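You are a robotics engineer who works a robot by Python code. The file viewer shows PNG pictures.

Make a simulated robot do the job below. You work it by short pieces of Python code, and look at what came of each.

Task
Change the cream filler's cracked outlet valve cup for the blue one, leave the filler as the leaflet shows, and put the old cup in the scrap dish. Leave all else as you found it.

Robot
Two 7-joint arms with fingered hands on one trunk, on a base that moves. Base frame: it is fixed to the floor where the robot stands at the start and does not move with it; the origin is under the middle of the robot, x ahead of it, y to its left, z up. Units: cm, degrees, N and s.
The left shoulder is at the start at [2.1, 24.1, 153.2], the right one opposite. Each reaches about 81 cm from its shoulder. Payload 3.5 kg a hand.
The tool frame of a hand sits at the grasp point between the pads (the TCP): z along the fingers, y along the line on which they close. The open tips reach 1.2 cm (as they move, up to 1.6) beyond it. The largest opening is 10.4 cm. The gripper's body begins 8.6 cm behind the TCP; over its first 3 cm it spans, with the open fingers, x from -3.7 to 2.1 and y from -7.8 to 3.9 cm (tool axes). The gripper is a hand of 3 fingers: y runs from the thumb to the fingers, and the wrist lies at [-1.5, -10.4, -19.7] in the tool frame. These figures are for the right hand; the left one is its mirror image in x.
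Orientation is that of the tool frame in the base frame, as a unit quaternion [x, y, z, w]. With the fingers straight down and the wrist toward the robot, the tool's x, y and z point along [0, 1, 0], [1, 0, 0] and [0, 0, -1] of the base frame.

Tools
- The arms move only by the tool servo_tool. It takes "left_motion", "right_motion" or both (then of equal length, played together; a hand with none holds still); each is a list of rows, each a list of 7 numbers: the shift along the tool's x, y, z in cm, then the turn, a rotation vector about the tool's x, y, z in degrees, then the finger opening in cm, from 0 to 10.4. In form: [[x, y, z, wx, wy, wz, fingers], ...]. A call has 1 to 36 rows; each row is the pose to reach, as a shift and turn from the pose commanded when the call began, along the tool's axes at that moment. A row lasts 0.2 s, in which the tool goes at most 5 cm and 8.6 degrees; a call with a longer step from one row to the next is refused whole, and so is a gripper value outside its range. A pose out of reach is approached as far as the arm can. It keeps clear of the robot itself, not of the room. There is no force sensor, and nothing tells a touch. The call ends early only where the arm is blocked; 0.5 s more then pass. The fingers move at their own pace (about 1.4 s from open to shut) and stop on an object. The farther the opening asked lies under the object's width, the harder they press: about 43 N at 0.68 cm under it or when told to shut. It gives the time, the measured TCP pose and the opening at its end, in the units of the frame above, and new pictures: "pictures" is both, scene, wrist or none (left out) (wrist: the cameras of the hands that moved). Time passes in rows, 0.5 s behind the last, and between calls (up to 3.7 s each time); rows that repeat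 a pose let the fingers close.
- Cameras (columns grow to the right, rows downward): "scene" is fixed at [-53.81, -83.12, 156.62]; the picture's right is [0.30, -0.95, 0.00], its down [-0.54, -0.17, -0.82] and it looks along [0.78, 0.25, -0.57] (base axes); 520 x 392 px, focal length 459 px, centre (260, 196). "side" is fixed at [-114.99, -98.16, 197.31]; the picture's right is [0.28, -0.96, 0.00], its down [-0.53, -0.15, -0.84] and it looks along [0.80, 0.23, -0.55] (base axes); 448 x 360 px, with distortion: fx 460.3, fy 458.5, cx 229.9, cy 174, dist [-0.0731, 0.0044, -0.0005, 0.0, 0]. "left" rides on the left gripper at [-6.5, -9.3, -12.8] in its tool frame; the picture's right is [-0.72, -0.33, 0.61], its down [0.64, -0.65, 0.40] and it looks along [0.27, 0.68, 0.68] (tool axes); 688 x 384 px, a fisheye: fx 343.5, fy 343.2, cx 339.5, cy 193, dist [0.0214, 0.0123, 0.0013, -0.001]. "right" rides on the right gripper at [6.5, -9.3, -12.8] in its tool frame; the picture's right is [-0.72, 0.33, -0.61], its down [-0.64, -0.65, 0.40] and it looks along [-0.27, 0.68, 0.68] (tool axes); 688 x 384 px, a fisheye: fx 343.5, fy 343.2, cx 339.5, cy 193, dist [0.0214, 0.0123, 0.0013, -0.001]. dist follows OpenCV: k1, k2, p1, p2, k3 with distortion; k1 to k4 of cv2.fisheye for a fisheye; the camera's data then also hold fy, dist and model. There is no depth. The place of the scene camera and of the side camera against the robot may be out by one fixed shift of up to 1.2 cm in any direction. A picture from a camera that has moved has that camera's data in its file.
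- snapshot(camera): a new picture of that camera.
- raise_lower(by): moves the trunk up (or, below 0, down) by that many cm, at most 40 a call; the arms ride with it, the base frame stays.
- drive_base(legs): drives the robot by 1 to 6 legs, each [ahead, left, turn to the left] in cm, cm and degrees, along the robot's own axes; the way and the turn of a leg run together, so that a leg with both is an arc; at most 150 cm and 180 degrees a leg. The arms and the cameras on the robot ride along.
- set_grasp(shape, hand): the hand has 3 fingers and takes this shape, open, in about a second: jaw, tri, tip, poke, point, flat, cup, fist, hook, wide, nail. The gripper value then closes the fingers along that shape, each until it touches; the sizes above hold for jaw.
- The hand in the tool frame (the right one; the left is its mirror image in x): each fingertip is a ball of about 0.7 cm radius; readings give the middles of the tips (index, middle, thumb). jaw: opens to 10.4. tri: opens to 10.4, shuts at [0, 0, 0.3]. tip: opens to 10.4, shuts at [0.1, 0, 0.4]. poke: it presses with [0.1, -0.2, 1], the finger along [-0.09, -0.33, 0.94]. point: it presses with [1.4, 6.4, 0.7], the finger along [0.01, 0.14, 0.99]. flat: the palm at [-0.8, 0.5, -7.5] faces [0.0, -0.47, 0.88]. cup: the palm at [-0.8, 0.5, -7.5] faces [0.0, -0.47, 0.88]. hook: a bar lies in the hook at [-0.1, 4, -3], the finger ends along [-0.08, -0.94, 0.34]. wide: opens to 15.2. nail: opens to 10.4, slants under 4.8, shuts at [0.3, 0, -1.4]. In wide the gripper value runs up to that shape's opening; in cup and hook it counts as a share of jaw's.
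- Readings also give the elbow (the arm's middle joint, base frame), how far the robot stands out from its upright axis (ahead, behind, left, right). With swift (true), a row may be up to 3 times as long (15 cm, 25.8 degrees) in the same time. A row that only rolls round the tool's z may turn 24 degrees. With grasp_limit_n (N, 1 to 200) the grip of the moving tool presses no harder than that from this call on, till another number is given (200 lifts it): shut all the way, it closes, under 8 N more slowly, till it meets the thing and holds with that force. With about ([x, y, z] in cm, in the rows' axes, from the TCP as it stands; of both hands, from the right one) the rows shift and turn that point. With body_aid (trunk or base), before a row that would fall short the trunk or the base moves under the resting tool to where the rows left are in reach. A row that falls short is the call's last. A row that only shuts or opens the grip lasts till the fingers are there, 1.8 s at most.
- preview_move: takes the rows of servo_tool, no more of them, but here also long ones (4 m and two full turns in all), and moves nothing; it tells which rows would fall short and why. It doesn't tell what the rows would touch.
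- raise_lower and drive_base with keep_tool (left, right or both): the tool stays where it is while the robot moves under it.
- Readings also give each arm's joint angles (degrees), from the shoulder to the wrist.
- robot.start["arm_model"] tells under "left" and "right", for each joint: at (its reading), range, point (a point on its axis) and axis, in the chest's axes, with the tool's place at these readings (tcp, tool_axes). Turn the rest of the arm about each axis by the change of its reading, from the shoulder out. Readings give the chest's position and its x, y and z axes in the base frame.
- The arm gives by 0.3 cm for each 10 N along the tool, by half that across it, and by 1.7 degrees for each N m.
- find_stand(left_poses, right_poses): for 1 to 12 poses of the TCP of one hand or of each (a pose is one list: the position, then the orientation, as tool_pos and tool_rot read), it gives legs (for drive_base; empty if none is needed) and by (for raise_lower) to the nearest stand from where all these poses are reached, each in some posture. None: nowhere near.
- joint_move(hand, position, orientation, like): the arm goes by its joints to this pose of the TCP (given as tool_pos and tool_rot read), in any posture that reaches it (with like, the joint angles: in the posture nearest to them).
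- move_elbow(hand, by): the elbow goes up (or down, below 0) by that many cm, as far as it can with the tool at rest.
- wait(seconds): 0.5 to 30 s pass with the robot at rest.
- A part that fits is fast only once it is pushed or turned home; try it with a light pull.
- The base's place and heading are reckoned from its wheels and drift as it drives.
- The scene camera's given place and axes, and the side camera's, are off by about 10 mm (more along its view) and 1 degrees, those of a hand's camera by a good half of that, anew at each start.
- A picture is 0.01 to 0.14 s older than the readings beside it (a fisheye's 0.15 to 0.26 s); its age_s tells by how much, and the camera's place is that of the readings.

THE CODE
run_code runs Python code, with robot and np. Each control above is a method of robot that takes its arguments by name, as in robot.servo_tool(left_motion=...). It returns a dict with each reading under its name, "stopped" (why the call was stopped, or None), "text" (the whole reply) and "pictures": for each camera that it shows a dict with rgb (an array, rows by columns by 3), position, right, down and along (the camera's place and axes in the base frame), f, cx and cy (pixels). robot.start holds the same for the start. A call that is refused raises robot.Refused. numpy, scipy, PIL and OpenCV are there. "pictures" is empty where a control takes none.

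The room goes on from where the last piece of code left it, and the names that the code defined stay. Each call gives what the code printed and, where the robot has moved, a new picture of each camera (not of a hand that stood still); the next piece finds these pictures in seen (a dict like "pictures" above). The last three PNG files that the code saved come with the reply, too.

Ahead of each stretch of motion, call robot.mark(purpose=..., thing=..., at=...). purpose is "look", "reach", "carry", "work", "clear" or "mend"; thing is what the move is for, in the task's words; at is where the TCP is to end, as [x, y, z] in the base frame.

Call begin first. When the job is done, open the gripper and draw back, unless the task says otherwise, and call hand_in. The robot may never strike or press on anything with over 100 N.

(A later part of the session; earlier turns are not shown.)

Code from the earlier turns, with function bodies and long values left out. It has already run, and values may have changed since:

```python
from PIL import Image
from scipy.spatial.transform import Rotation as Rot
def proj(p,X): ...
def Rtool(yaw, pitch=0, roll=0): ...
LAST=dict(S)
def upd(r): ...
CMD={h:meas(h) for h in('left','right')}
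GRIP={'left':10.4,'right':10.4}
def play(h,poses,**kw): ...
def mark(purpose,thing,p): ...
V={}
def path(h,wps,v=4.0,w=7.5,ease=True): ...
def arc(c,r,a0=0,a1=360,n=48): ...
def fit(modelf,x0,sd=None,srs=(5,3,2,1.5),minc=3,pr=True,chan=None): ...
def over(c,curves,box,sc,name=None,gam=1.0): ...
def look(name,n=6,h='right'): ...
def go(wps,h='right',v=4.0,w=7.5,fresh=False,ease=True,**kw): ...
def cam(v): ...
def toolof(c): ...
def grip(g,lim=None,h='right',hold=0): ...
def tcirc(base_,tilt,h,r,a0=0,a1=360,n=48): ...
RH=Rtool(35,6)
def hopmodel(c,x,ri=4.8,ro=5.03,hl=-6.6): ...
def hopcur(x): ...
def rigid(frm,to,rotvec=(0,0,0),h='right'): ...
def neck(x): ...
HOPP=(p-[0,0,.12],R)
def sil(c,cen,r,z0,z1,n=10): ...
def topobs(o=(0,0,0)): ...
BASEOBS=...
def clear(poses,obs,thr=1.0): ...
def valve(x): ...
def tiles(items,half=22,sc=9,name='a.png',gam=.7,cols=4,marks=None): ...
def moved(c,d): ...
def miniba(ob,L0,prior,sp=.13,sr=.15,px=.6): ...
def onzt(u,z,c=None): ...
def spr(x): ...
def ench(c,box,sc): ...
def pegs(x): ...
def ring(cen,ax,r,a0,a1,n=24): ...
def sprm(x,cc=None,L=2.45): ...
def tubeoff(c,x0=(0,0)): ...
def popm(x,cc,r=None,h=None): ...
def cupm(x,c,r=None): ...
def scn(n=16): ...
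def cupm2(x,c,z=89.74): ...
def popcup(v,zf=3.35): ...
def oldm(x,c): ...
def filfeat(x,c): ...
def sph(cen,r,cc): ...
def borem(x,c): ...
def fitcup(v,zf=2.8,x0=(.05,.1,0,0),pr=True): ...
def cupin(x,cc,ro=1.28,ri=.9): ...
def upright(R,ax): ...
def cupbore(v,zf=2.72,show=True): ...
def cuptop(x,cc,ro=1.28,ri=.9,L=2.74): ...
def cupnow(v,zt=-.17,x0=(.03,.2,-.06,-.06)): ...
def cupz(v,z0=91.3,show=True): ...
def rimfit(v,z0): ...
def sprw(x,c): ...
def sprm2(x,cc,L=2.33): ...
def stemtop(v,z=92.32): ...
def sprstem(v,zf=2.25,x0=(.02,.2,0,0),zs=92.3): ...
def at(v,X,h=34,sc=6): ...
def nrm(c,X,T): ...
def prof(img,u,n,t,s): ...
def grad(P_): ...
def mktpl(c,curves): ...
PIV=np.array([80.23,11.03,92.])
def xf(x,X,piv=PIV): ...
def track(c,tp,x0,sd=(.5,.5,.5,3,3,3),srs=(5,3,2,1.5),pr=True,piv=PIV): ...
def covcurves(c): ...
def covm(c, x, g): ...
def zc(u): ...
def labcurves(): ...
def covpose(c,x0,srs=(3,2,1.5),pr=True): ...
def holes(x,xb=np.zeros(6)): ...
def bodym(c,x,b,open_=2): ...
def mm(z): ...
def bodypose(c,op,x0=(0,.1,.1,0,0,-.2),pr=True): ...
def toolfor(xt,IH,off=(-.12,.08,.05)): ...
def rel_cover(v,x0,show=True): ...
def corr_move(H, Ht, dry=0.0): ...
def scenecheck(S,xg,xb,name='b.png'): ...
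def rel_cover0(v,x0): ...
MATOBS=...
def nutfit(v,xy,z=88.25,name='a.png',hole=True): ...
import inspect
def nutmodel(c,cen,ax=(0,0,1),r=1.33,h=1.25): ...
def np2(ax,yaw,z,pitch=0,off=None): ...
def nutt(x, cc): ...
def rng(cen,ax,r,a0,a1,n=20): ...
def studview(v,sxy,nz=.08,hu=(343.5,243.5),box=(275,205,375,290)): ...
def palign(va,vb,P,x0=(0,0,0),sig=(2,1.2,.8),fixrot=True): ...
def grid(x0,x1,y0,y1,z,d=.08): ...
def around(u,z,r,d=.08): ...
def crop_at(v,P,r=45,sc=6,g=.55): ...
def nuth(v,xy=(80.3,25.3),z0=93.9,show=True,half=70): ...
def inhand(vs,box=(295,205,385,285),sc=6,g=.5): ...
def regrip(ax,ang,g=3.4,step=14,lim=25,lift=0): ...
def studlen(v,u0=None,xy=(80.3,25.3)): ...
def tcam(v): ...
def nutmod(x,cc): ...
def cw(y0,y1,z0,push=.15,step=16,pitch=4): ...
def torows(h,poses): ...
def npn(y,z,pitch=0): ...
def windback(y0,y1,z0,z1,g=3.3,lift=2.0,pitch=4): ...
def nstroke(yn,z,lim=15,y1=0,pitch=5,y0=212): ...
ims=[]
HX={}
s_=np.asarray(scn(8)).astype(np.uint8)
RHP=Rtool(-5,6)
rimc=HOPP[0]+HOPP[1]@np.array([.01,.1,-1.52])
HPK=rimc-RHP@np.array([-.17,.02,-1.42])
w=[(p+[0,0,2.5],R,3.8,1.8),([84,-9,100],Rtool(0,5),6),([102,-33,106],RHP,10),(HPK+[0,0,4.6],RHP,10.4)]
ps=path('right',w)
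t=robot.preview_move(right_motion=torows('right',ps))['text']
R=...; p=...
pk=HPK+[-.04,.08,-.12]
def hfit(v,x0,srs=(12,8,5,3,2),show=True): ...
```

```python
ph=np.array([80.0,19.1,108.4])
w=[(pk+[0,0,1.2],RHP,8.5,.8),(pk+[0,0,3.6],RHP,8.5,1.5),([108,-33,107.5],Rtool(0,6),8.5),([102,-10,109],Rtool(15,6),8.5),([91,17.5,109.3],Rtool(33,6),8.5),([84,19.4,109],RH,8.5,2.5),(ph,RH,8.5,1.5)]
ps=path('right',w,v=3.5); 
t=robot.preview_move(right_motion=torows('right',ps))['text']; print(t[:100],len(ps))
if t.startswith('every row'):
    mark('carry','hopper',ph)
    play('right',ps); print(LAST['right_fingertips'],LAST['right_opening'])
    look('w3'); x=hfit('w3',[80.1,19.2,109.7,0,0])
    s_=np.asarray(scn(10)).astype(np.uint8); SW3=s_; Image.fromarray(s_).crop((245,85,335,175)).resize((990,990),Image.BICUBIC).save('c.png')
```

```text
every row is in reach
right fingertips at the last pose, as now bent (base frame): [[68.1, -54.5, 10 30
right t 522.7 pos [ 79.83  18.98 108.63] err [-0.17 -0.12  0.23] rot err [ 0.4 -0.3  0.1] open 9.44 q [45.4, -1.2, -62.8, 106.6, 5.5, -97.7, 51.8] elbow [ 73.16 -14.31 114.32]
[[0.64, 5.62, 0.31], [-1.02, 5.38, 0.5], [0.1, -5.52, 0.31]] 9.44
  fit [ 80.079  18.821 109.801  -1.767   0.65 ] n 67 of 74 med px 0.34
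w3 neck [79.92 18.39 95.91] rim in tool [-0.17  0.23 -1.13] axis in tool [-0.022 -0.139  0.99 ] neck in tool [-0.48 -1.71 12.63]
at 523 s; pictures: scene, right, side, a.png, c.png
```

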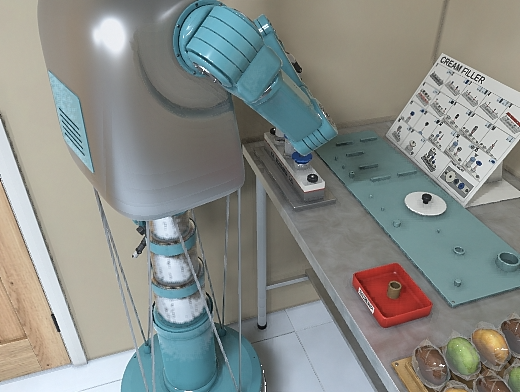

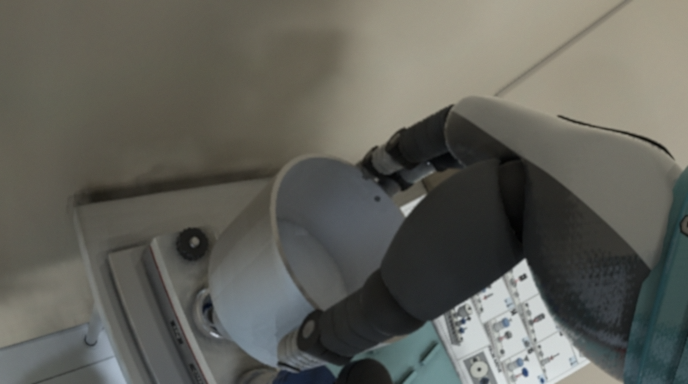

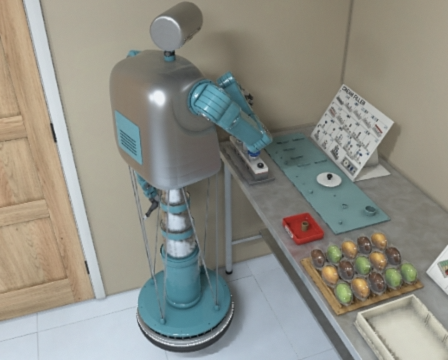

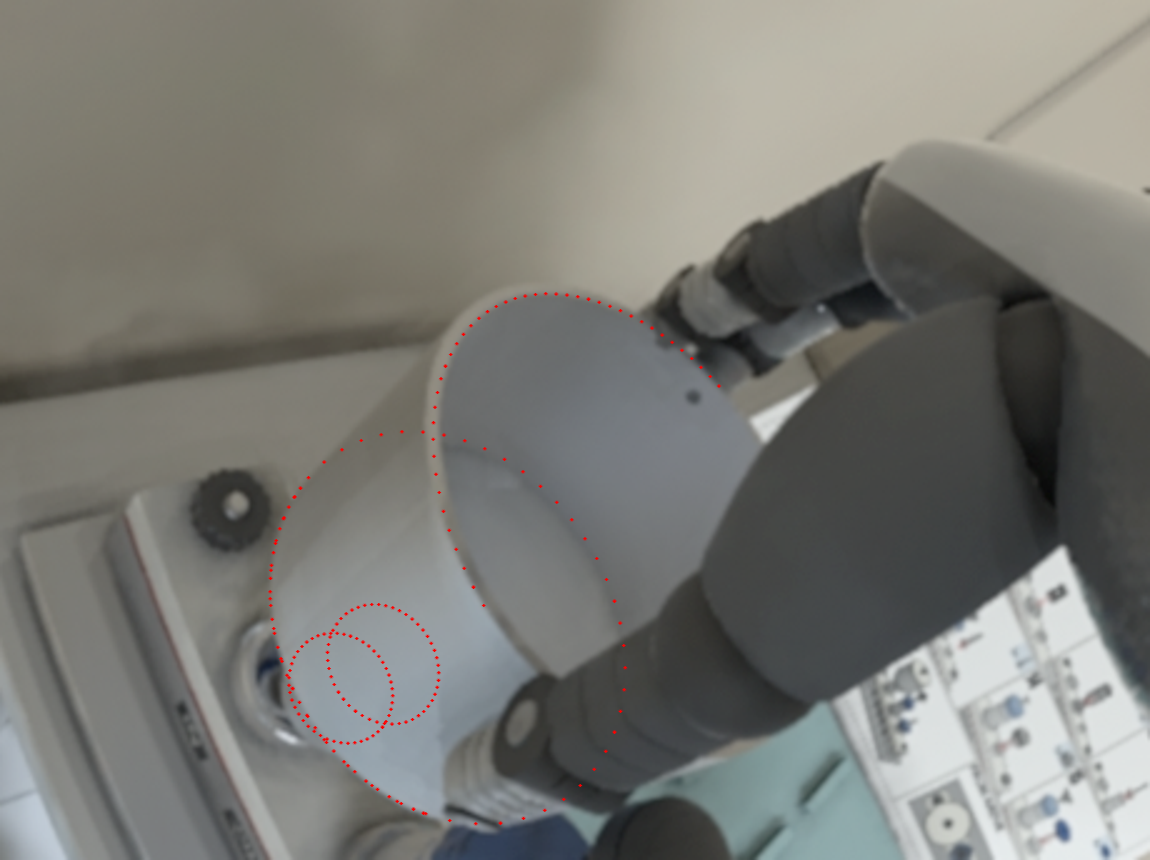

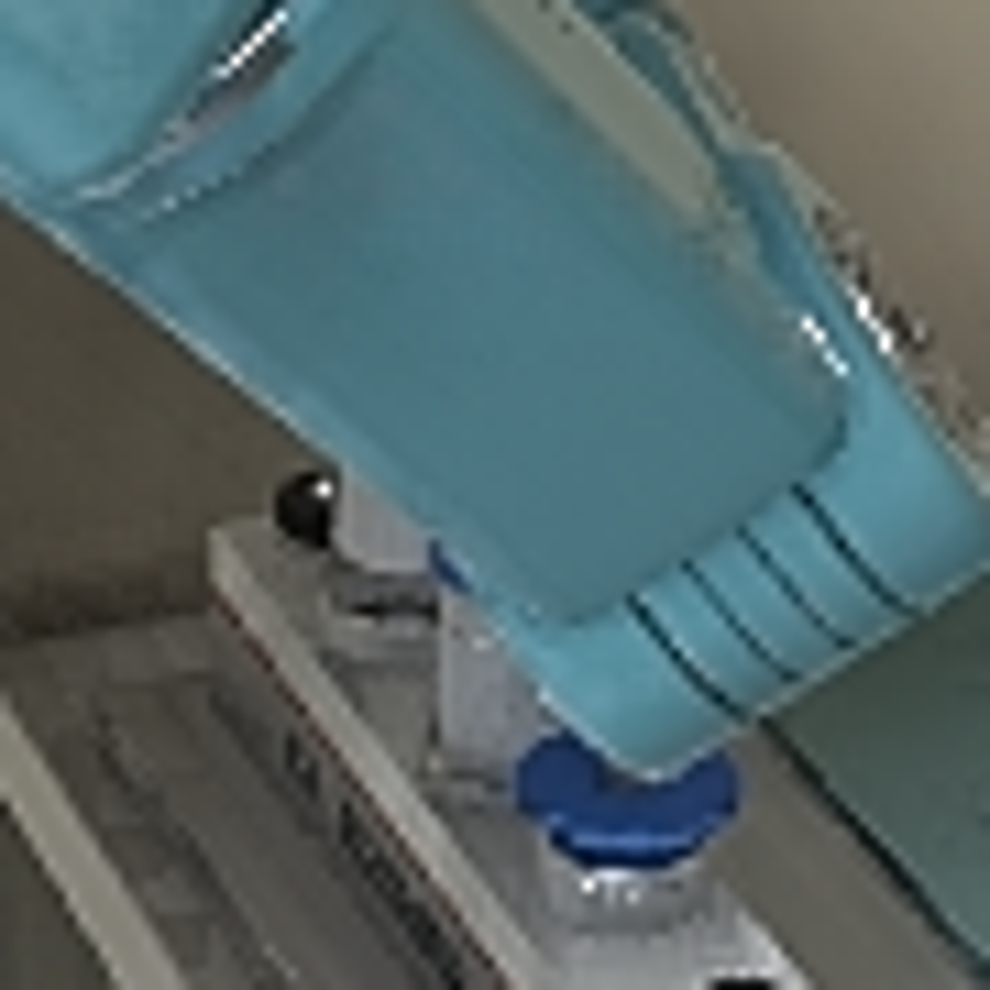

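```python
ims=[np.array(Image.fromarray((255*(cam(v)['rgb']/255.)**.6).astype(np.uint8)).crop((60,130,460,384)).resize((880,559),Image.BICUBIC)) for v in('g1','g2','g3','w3')]
Image.fromarray(np.vstack([np.hstack(ims[:2]),np.hstack(ims[2:])])).save('b.png')
for v,x0 in(('g1',[80.2,19,106.8,0,0]),('g2',[80.2,19,106.8,0,0])): hfit(v,x0,show=False)
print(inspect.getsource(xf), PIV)
```

```text
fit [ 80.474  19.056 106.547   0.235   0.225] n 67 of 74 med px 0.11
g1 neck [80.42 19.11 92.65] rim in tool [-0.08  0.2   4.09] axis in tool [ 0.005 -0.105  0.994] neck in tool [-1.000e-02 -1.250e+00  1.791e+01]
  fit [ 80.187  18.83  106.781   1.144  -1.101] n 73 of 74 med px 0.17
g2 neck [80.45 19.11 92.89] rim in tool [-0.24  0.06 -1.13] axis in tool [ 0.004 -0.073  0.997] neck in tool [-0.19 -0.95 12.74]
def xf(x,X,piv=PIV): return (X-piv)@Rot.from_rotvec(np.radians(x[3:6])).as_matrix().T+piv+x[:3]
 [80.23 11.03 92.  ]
at 523 s; pictures: b.png
```

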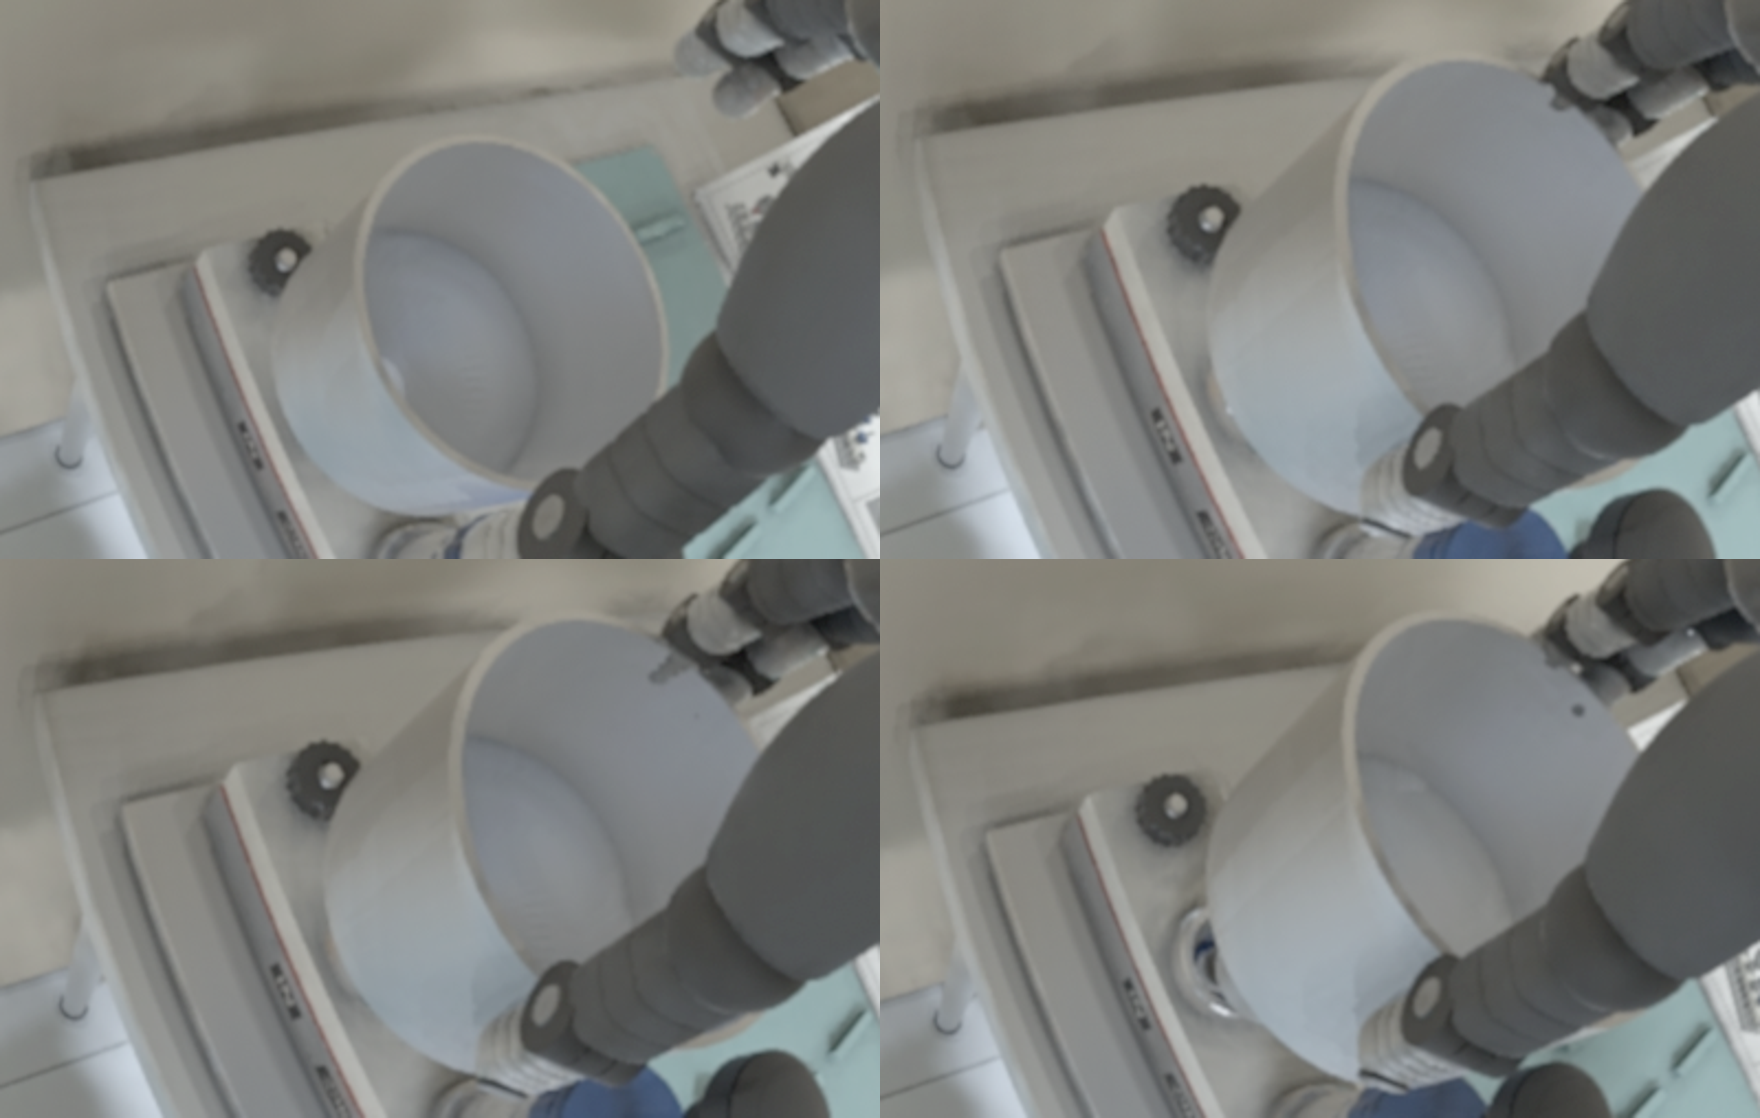

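```python
a=cam('g2')
PS=np.vstack([around([210,229],94.1,.5,.05),around([116,247],87.3,.8,.1),around([190,328],88.8,1.3,.1),around([214,372],88.8,1.0,.1),around([163,236],90.6,.5,.08),around([446,347],87.5,1.5,.15),around([140,310],87.3,.7,.12),around([196,300],90.6,.5,.08)])
xg=HX['g2']
def hcurves(x,c):
    d=c['position']-x[:3]; an=np.degrees(np.arctan2(d[1],d[0])); Rr=Rot.from_rotvec(np.radians([*x[3:5],0])).as_matrix()
    cur=[tcirc(x[:3],x[3:5],0,4.8,an-165,an+8,50),tcirc(x[:3],x[3:5],0,5.03,an-140,an-70,20),tcirc(x[:3],x[3:5],-6.6,5.03,an-52,an+38,36),tcirc(x[:3],x[3:5],-6.75,4.8,an-200,an-112,30)]
    for X,T in sil(c,x[:3],5.03,-5.8,-.8,14)[1:]+sil(c,x[:3],5.03,-5.8,-.8,14)[:1]:
        X=(X-[x[0],x[1],0])@Rr.T+x[:3]
        if proj(c,X[:1]).reshape(-1)[1]<260: cur.append((X,T@Rr.T))
    return cur
cur=hcurves(xg,a); TH=mktpl(a,cur); print(len(TH['X']))
NG=neck(xg)
def hrel(v,x0,al=(0,0,0),show=True):
    b=palign('g2',v,PS,x0=al); V[v]['al']=b
    x=track(b,TH,x0,sd=(1,1,1,5,5,.01),srs=(8,5,3,2,1.5),piv=NG)
    p,R=toolof(b); print(v,'neck shift',x[:3].round(2),'tilt abs',(x[3:5]+xg[3:5]).round(2),'tcp-cmd',(p-V[v]['cmd'][0]).round(2))
    if show: over(b,[xf(x,TH['X'],NG)[TH['w']>.3],PS[::25]],np.array([100,120,460,384]),3.2,'a.png',.6)
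    return x
for v,x0 in(('g3',[0,0,0,0,0,0]),('g1',[0,0,0,-1,1,0]),('g4',[0,0,.7,1,0,0]),('g5',[0,.3,3.4,2,-1,0]),('w3',[-.4,-.7,3,-2.8,1.7,0])): x=hrel(v,x0)
```

```text
123
 align [ 0.16   0.11  -0.531 -0.523  0.448  0.029] cost 0.154
  track [-0.06 -0.04  0.02 -0.3   0.23 -0.  ] n 117 of 123 med 0.14
g3 neck shift [-0.06 -0.04  0.02] tilt abs [ 0.85 -0.87] tcp-cmd [ 0.18  0.2  -0.33]
 align [-0.204 -0.309 -0.017  0.008 -0.187  0.186] cost 0.348
  track [-0.02 -0.03  0.04 -0.85  1.28  0.  ] n 95 of 123 med 0.15
g1 neck shift [-0.02 -0.03  0.04] tilt abs [0.3  0.18] tcp-cmd [-0.06 -0.07  0.33]
 align [-0.087 -0.27  -0.169 -0.038  0.006  0.131] cost 0.167
  track [-0.1   0.03  0.81  1.13 -0.22 -0.  ] n 115 of 123 med 0.11
g4 neck shift [-0.1   0.03  0.81] tilt abs [ 2.28 -1.32] tcp-cmd [ 0.02 -0.06  0.13]
 align [-0.132 -0.116 -0.149 -0.003 -0.212  0.24 ] cost 0.273
  track [-0.1   0.3   3.49  1.55 -0.31  0.  ] n 99 of 123 med 0.19
g5 neck shift [-0.1   0.3   3.49] tilt abs [ 2.69 -1.41] tcp-cmd [0.02 0.13 0.2 ]
 align [ 0.227 -0.799  0.007  0.502 -0.129  0.666] cost 0.303
  track [-0.38 -0.97  3.16 -3.45  3.41  0.  ] n 105 of 123 med 0.2
w3 neck shift [-0.38 -0.97  3.16] tilt abs [-2.3  2.3] tcp-cmd [ 0.36 -0.36  0.35]
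at 523 s; pictures: a.png
```

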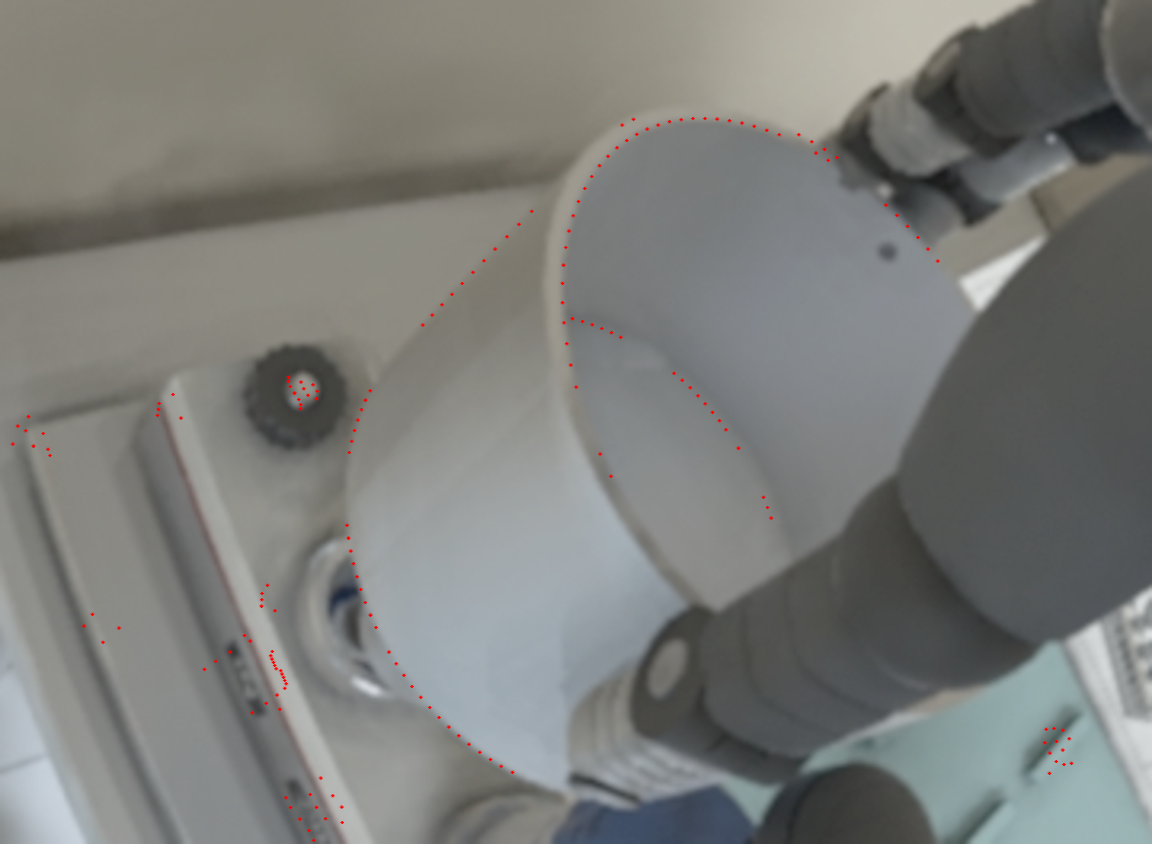

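```python
p,R=CMD['right']; nk=p+R@np.array([-.48,-1.75,12.63])
q,Rq=rigid(nk,nk+[.34,.92,-1.6],(2.4,-1.7,0)); print(q)
go([(q,Rq,8.5,.8)]); print(LAST['right_fingertips'])
look('w4'); x=hrel('w4',[0,0,1.55,-.9,1.2,0],al=(.2,-.5,0)); hfit('w4',[80.3,19,108.3,0,0],show=False)
s_=np.asarray(scn(10)).astype(np.uint8); Image.fromarray(s_).crop((255,110,315,170)).resize((900,900),Image.BICUBIC).save('c.png')
```

```text
[ 79.96162741  19.48582693 106.81181229]
right t 523.9 pos [ 79.73  19.22 107.08] err [-0.23 -0.27  0.27] rot err [0.4 0.  0.3] open 9.43 q [43.0, 0.3, -64.6, 106.9, 2.3, -93.3, 53.6] elbow [ 72.46 -15.37 113.39]
[[0.63, 5.72, 0.28], [-1.19, 5.38, 0.5], [0.0, -5.39, 0.31]]
 align [ 0.294 -0.609  0.167  0.007  0.543  0.468] cost 0.22
  track [-0.17 -0.2   1.54 -1.76  2.1   0.  ] n 104 of 123 med 0.22
w4 neck shift [-0.17 -0.2   1.54] tilt abs [-0.61  1.  ] tcp-cmd [ 0.29 -0.31  0.35]
  fit [ 79.924  18.968 108.422   0.921  -1.471] n 63 of 74 med px 0.26
w4 neck [80.28 19.19 94.53] rim in tool [-0.2   0.12 -1.33] axis in tool [-0.025 -0.126  0.992] neck in tool [-0.54 -1.64 12.45]
at 524 s; pictures: scene, right, side, a.png, c.png
```

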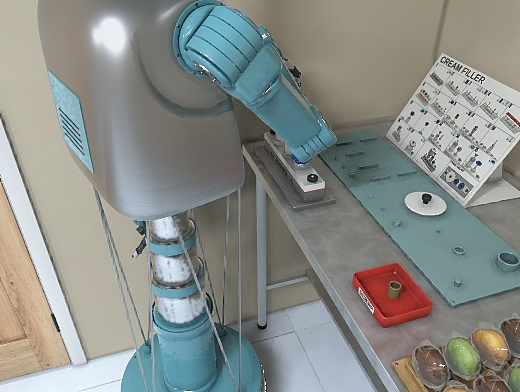

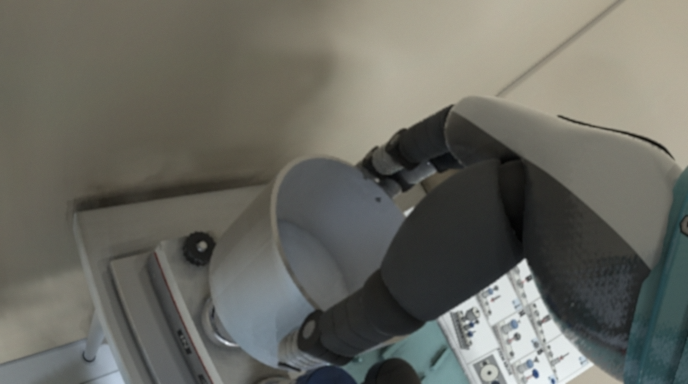

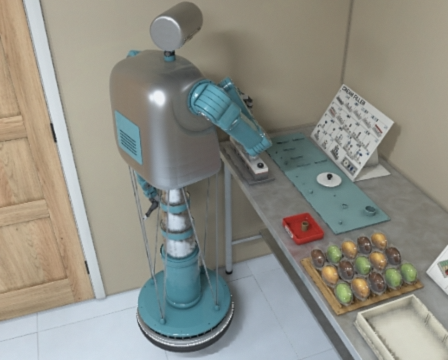

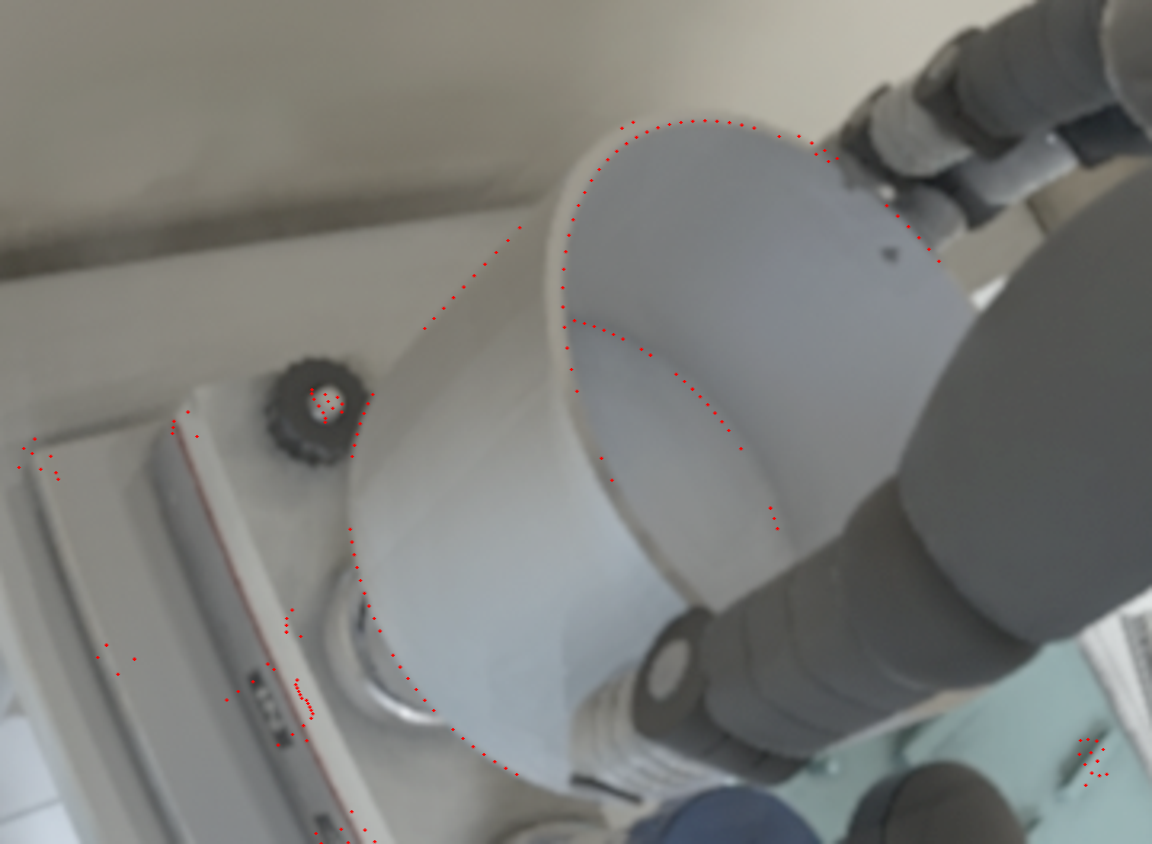

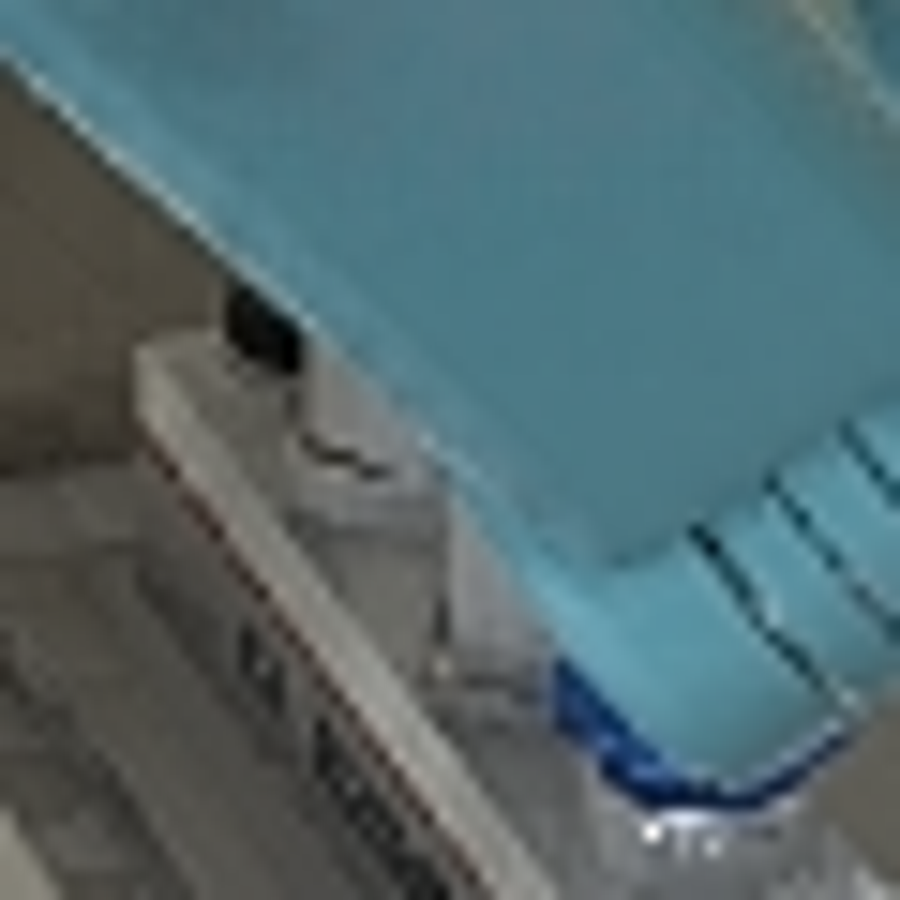

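```python
p,R=CMD['right']; nk=p+R@np.array([-.5,-1.7,12.6])
q,Rq=rigid(nk,nk+[.07,.17,-.2],(.5,-.4,0))
go([(q,Rq,8.5,.3),(q+[0,0,-.9],Rq,8.5,.3)]); print(LAST['right_fingertips'])
look('w5'); x=hrel('w5',[-.05,0,.5,-.9,1.2,0],al=(.3,-.55,.1)); hfit('w5',[80.2,19,107.3,0,0],show=False)
```

```text
right t 525.4 pos [ 79.71  19.37 106.1 ] err [-0.23 -0.17  0.39] rot err [ 0.1 -0.3  0.2] open 9.35 q [42.1, 0.6, -65.6, 106.1, 0.8, -91.4, 54.2] elbow [ 72.11 -15.73 113.2 ]
[[0.68, 5.51, 0.36], [-1.1, 5.29, 0.52], [0.06, -5.4, 0.3]]
 align [ 0.466 -0.197  0.166 -0.549  0.747  0.348] cost 0.283
  track [ 0.02 -0.05  0.32 -2.52  1.64  0.  ] n 99 of 123 med 0.17
w5 neck shift [ 0.02 -0.05  0.32] tilt abs [-1.37  0.53] tcp-cmd [ 0.43 -0.03  0.29]
  fit [ 79.783  19.089 107.445   0.718  -2.551] n 67 of 74 med px 0.28
w5 neck [80.4  19.26 93.56] rim in tool [-0.18  0.05 -1.33] axis in tool [-0.036 -0.126  0.991] neck in tool [-0.67 -1.7  12.45]
at 526 s; pictures: scene, right, side, a.png
```

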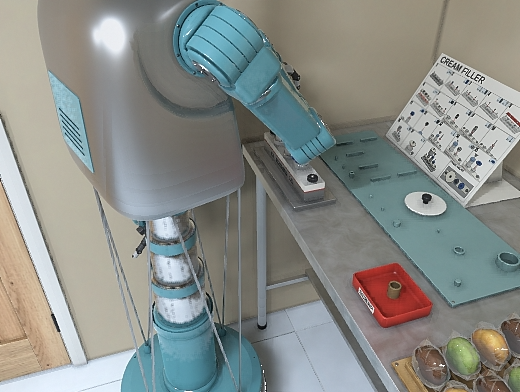

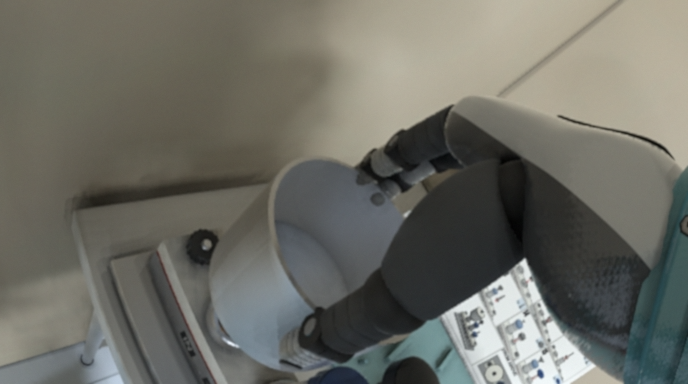

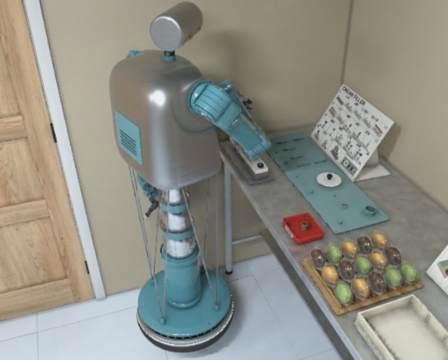

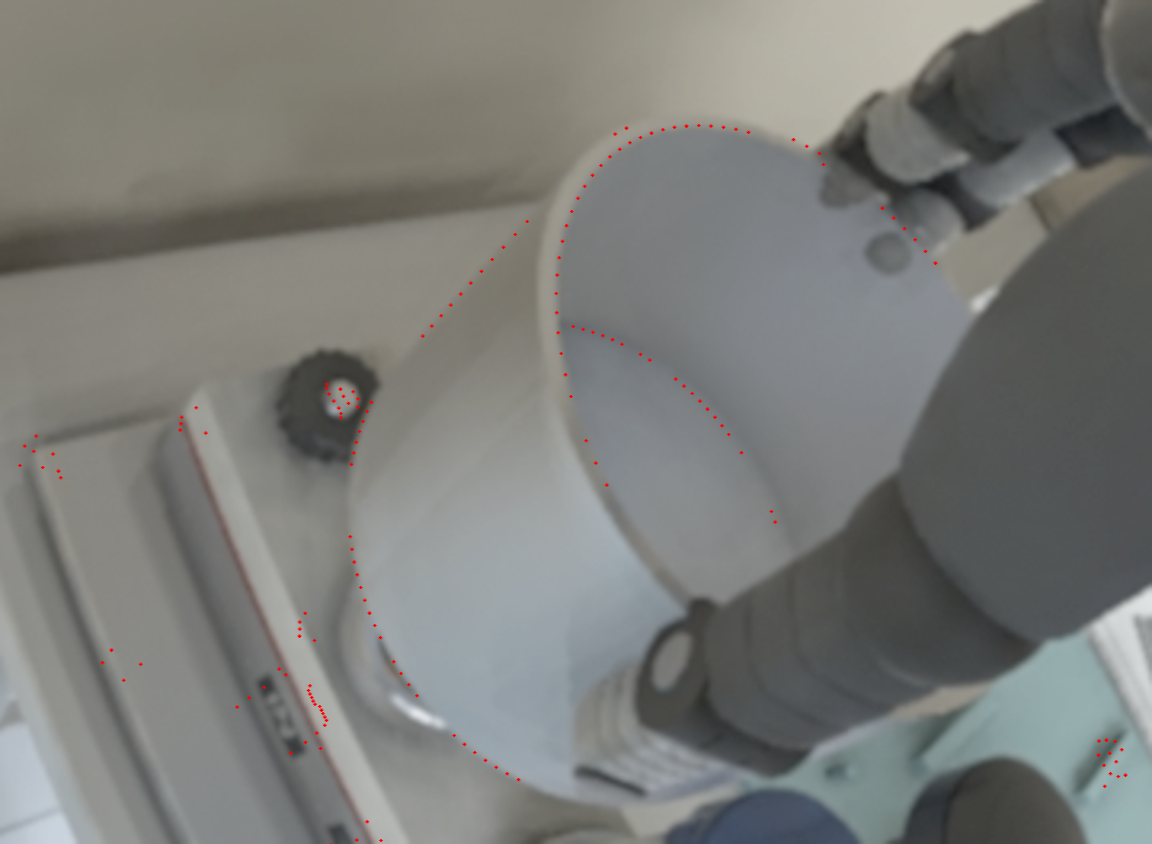

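```python
a=cam('g2')
def ringpts(cen,r,a0,a1,n=40,dr=.25,st=.05): return np.vstack([arc(cen,rr,a0,a1,n)[0] for rr in np.arange(r-dr,r+dr,st)])
kn=ringpts([80.21,11,105.45],1.85,15,120); cp=ringpts([80.23,11.03,100.1],2.45,50,100,20)
over(a,[kn[::7],cp[::5]],np.array([260,300,460,384]),5,'b.png',.6)
PS0=PS.copy(); u=proj(a,kn).reshape(-1,2); kn=kn[u[:,1]<378]
PS=np.vstack([PS0,kn,kn])
for v,x0,al in(('g3',[0,0,0,0,0,0],(.1,.1,-.5)),('w4',[0,0,1.55,-.9,1.2,0],(.3,-.5,.1)),('w5',[-.05,0,.5,-.9,1.2,0],(.3,-.3,.1))):
    x=hrel(v,x0,al); print('   rim shift vs free seated',(xf(x,xg[None,:3],NG)[0]-(NG+[0,0,13.9])).round(2))
```

```text
align [ 0.154  0.104 -0.532 -0.512  0.438  0.033] cost 0.135
  track [-0.06 -0.04  0.02 -0.29  0.22 -0.  ] n 117 of 123 med 0.13
g3 neck shift [-0.06 -0.04  0.02] tilt abs [ 0.86 -0.88] tcp-cmd [ 0.18  0.2  -0.33]
   rim shift vs free seated [-0.27 -0.25  0.02]
 align [ 0.052 -0.856  0.072  0.48   0.063  0.549] cost 0.286
  track [-0.21 -0.23  1.57 -1.28  1.62  0.  ] n 104 of 123 med 0.22
w4 neck shift [-0.21 -0.23  1.57] tilt abs [-0.13  0.52] tcp-cmd [ 0.14 -0.45  0.37]
   rim shift vs free seated [-0.09 -0.19  1.57]
 align [ 0.075 -0.646  0.031  0.323 -0.039  0.491] cost 0.319
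  track [-0.04 -0.1   0.38 -1.64  0.85  0.  ] n 99 of 123 med 0.17
w5 neck shift [-0.04 -0.1   0.38] tilt abs [-0.49 -0.25] tcp-cmd [ 0.18 -0.28  0.35]
   rim shift vs free seated [-0.1   0.02  0.38]
at 526 s; pictures: b.png, a.png
```

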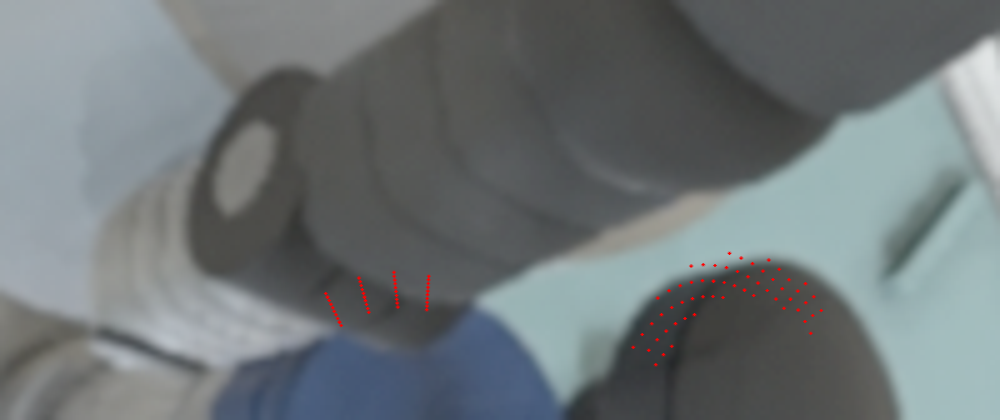

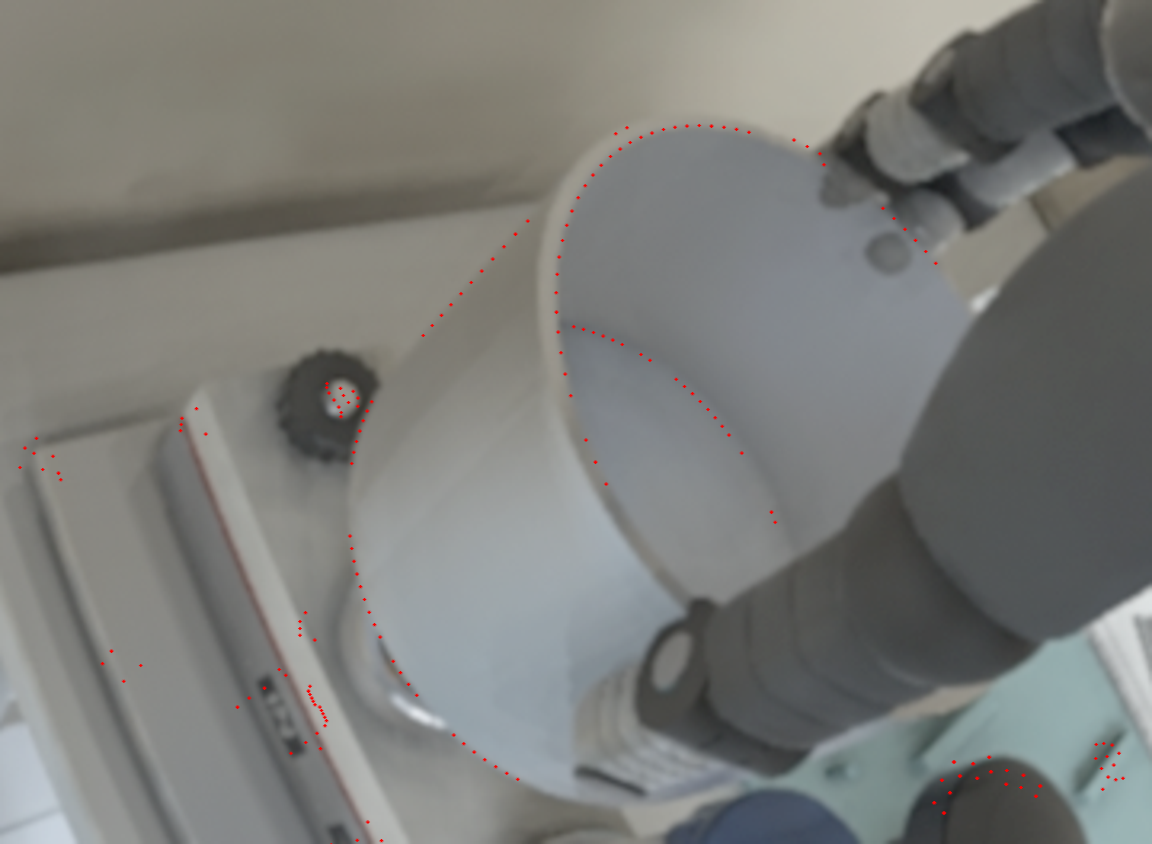

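```python
p,R=CMD['right']
q=p+[.03,0,-1.1]
mark('work','hopper',q)
go([(q,R,8.5,.3)],grasp_limit_n=27); print(LAST['right_fingertips'])
look('w6'); x=hrel('w6',[-.05,-.05,0,-1.3,1.0,0],al=(.07,-.6,.6)); print('   rim shift',(xf(x,xg[None,:3],NG)[0]-(NG+[0,0,13.9])).round(2)); hfit('w6',[80.0,19,106.9,0,0],show=False)
```

```text
right t 527.9 pos [ 79.82  19.28 105.62] err [-0.16 -0.26  1.01] rot err [ 0.6 -0.3 -0.1] open 9.35 q [41.4, 1.0, -65.7, 105.7, 0.1, -90.4, 54.5] elbow [ 72.1  -15.91 112.75]
[[0.5, 5.39, 0.34], [-1.22, 5.27, 0.39], [0.06, -5.4, 0.3]]
 align [ 0.107 -0.804  0.596  0.676 -0.049  0.261] cost 0.32
  track [-0.03  0.   -0.1  -0.54  1.31  0.  ] n 98 of 123 med 0.19
w6 neck shift [-0.03  0.   -0.1 ] tilt abs [0.61 0.21] tcp-cmd [ 0.22 -0.42  0.93]
   rim shift [ 0.02 -0.15 -0.1 ]
  fit [ 79.924  18.982 106.905   1.732  -2.075] n 67 of 74 med px 0.3
w6 neck [80.43 19.4  93.02] rim in tool [-0.22  0.11 -1.33] axis in tool [-0.021 -0.125  0.992] neck in tool [-0.51 -1.64 12.46]
at 528 s; pictures: scene, right, side, a.png
```

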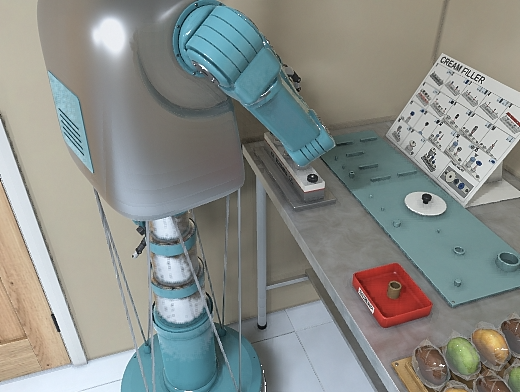

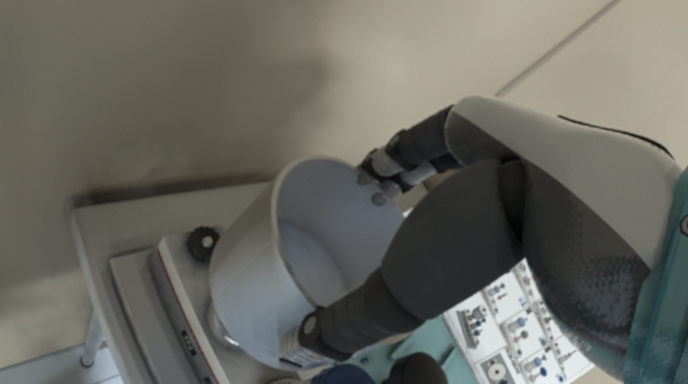

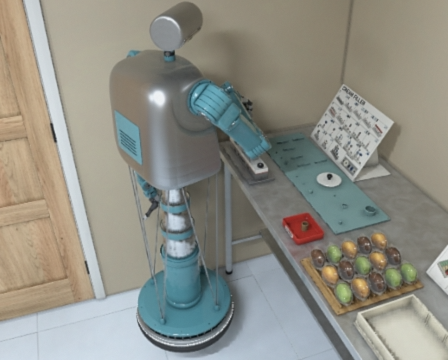

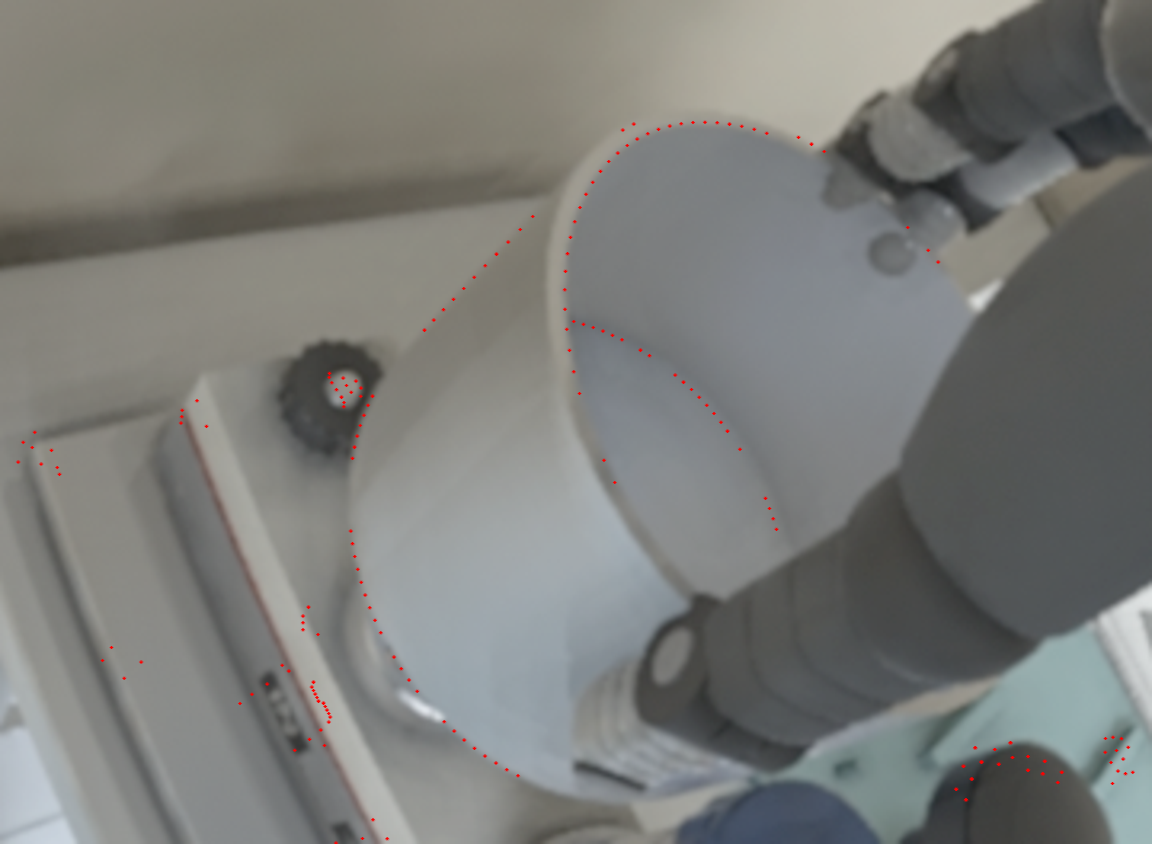

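```python
p,R=CMD['right']
go([(p+[0,0,1.0],R,8.5,.5)]); print(LAST['right_fingertips'])
look('w7'); x=hrel('w7',[-.05,-.05,0,-1.0,1.0,0],al=(.07,-.7,-.2)); print('   rim shift',(xf(x,xg[None,:3],NG)[0]-(NG+[0,0,13.9])).round(2)); hfit('w7',[80.0,19,106.9,0,0],show=False)
```

```text
right t 529.0 pos [ 79.74  19.28 105.58] err [-0.23 -0.27 -0.03] rot err [ 0.3 -0.2  0.1] open 9.35 q [41.5, 0.9, -65.7, 106.0, 0.2, -90.9, 54.2] elbow [ 72.1  -15.91 112.75]
[[0.5, 5.39, 0.34], [-1.21, 5.29, 0.54], [0.06, -5.4, 0.3]]
 align [ 0.106 -0.776 -0.321  0.355 -0.084  0.332] cost 0.316
  track [-0.02  0.02 -0.1  -0.39  1.23  0.  ] n 97 of 123 med 0.14
w7 neck shift [-0.02  0.02 -0.1 ] tilt abs [0.76 0.13] tcp-cmd [ 0.23 -0.44  0.01]
   rim shift [ 0.01 -0.17 -0.1 ]
  fit [ 79.888  18.946 106.893   2.022  -1.944] n 68 of 74 med px 0.32
w7 neck [80.36 19.44 93.01] rim in tool [-0.22  0.08 -1.27] axis in tool [-0.014 -0.121  0.993] neck in tool [-0.41 -1.61 12.52]
at 529 s; pictures: scene, side, a.png
```

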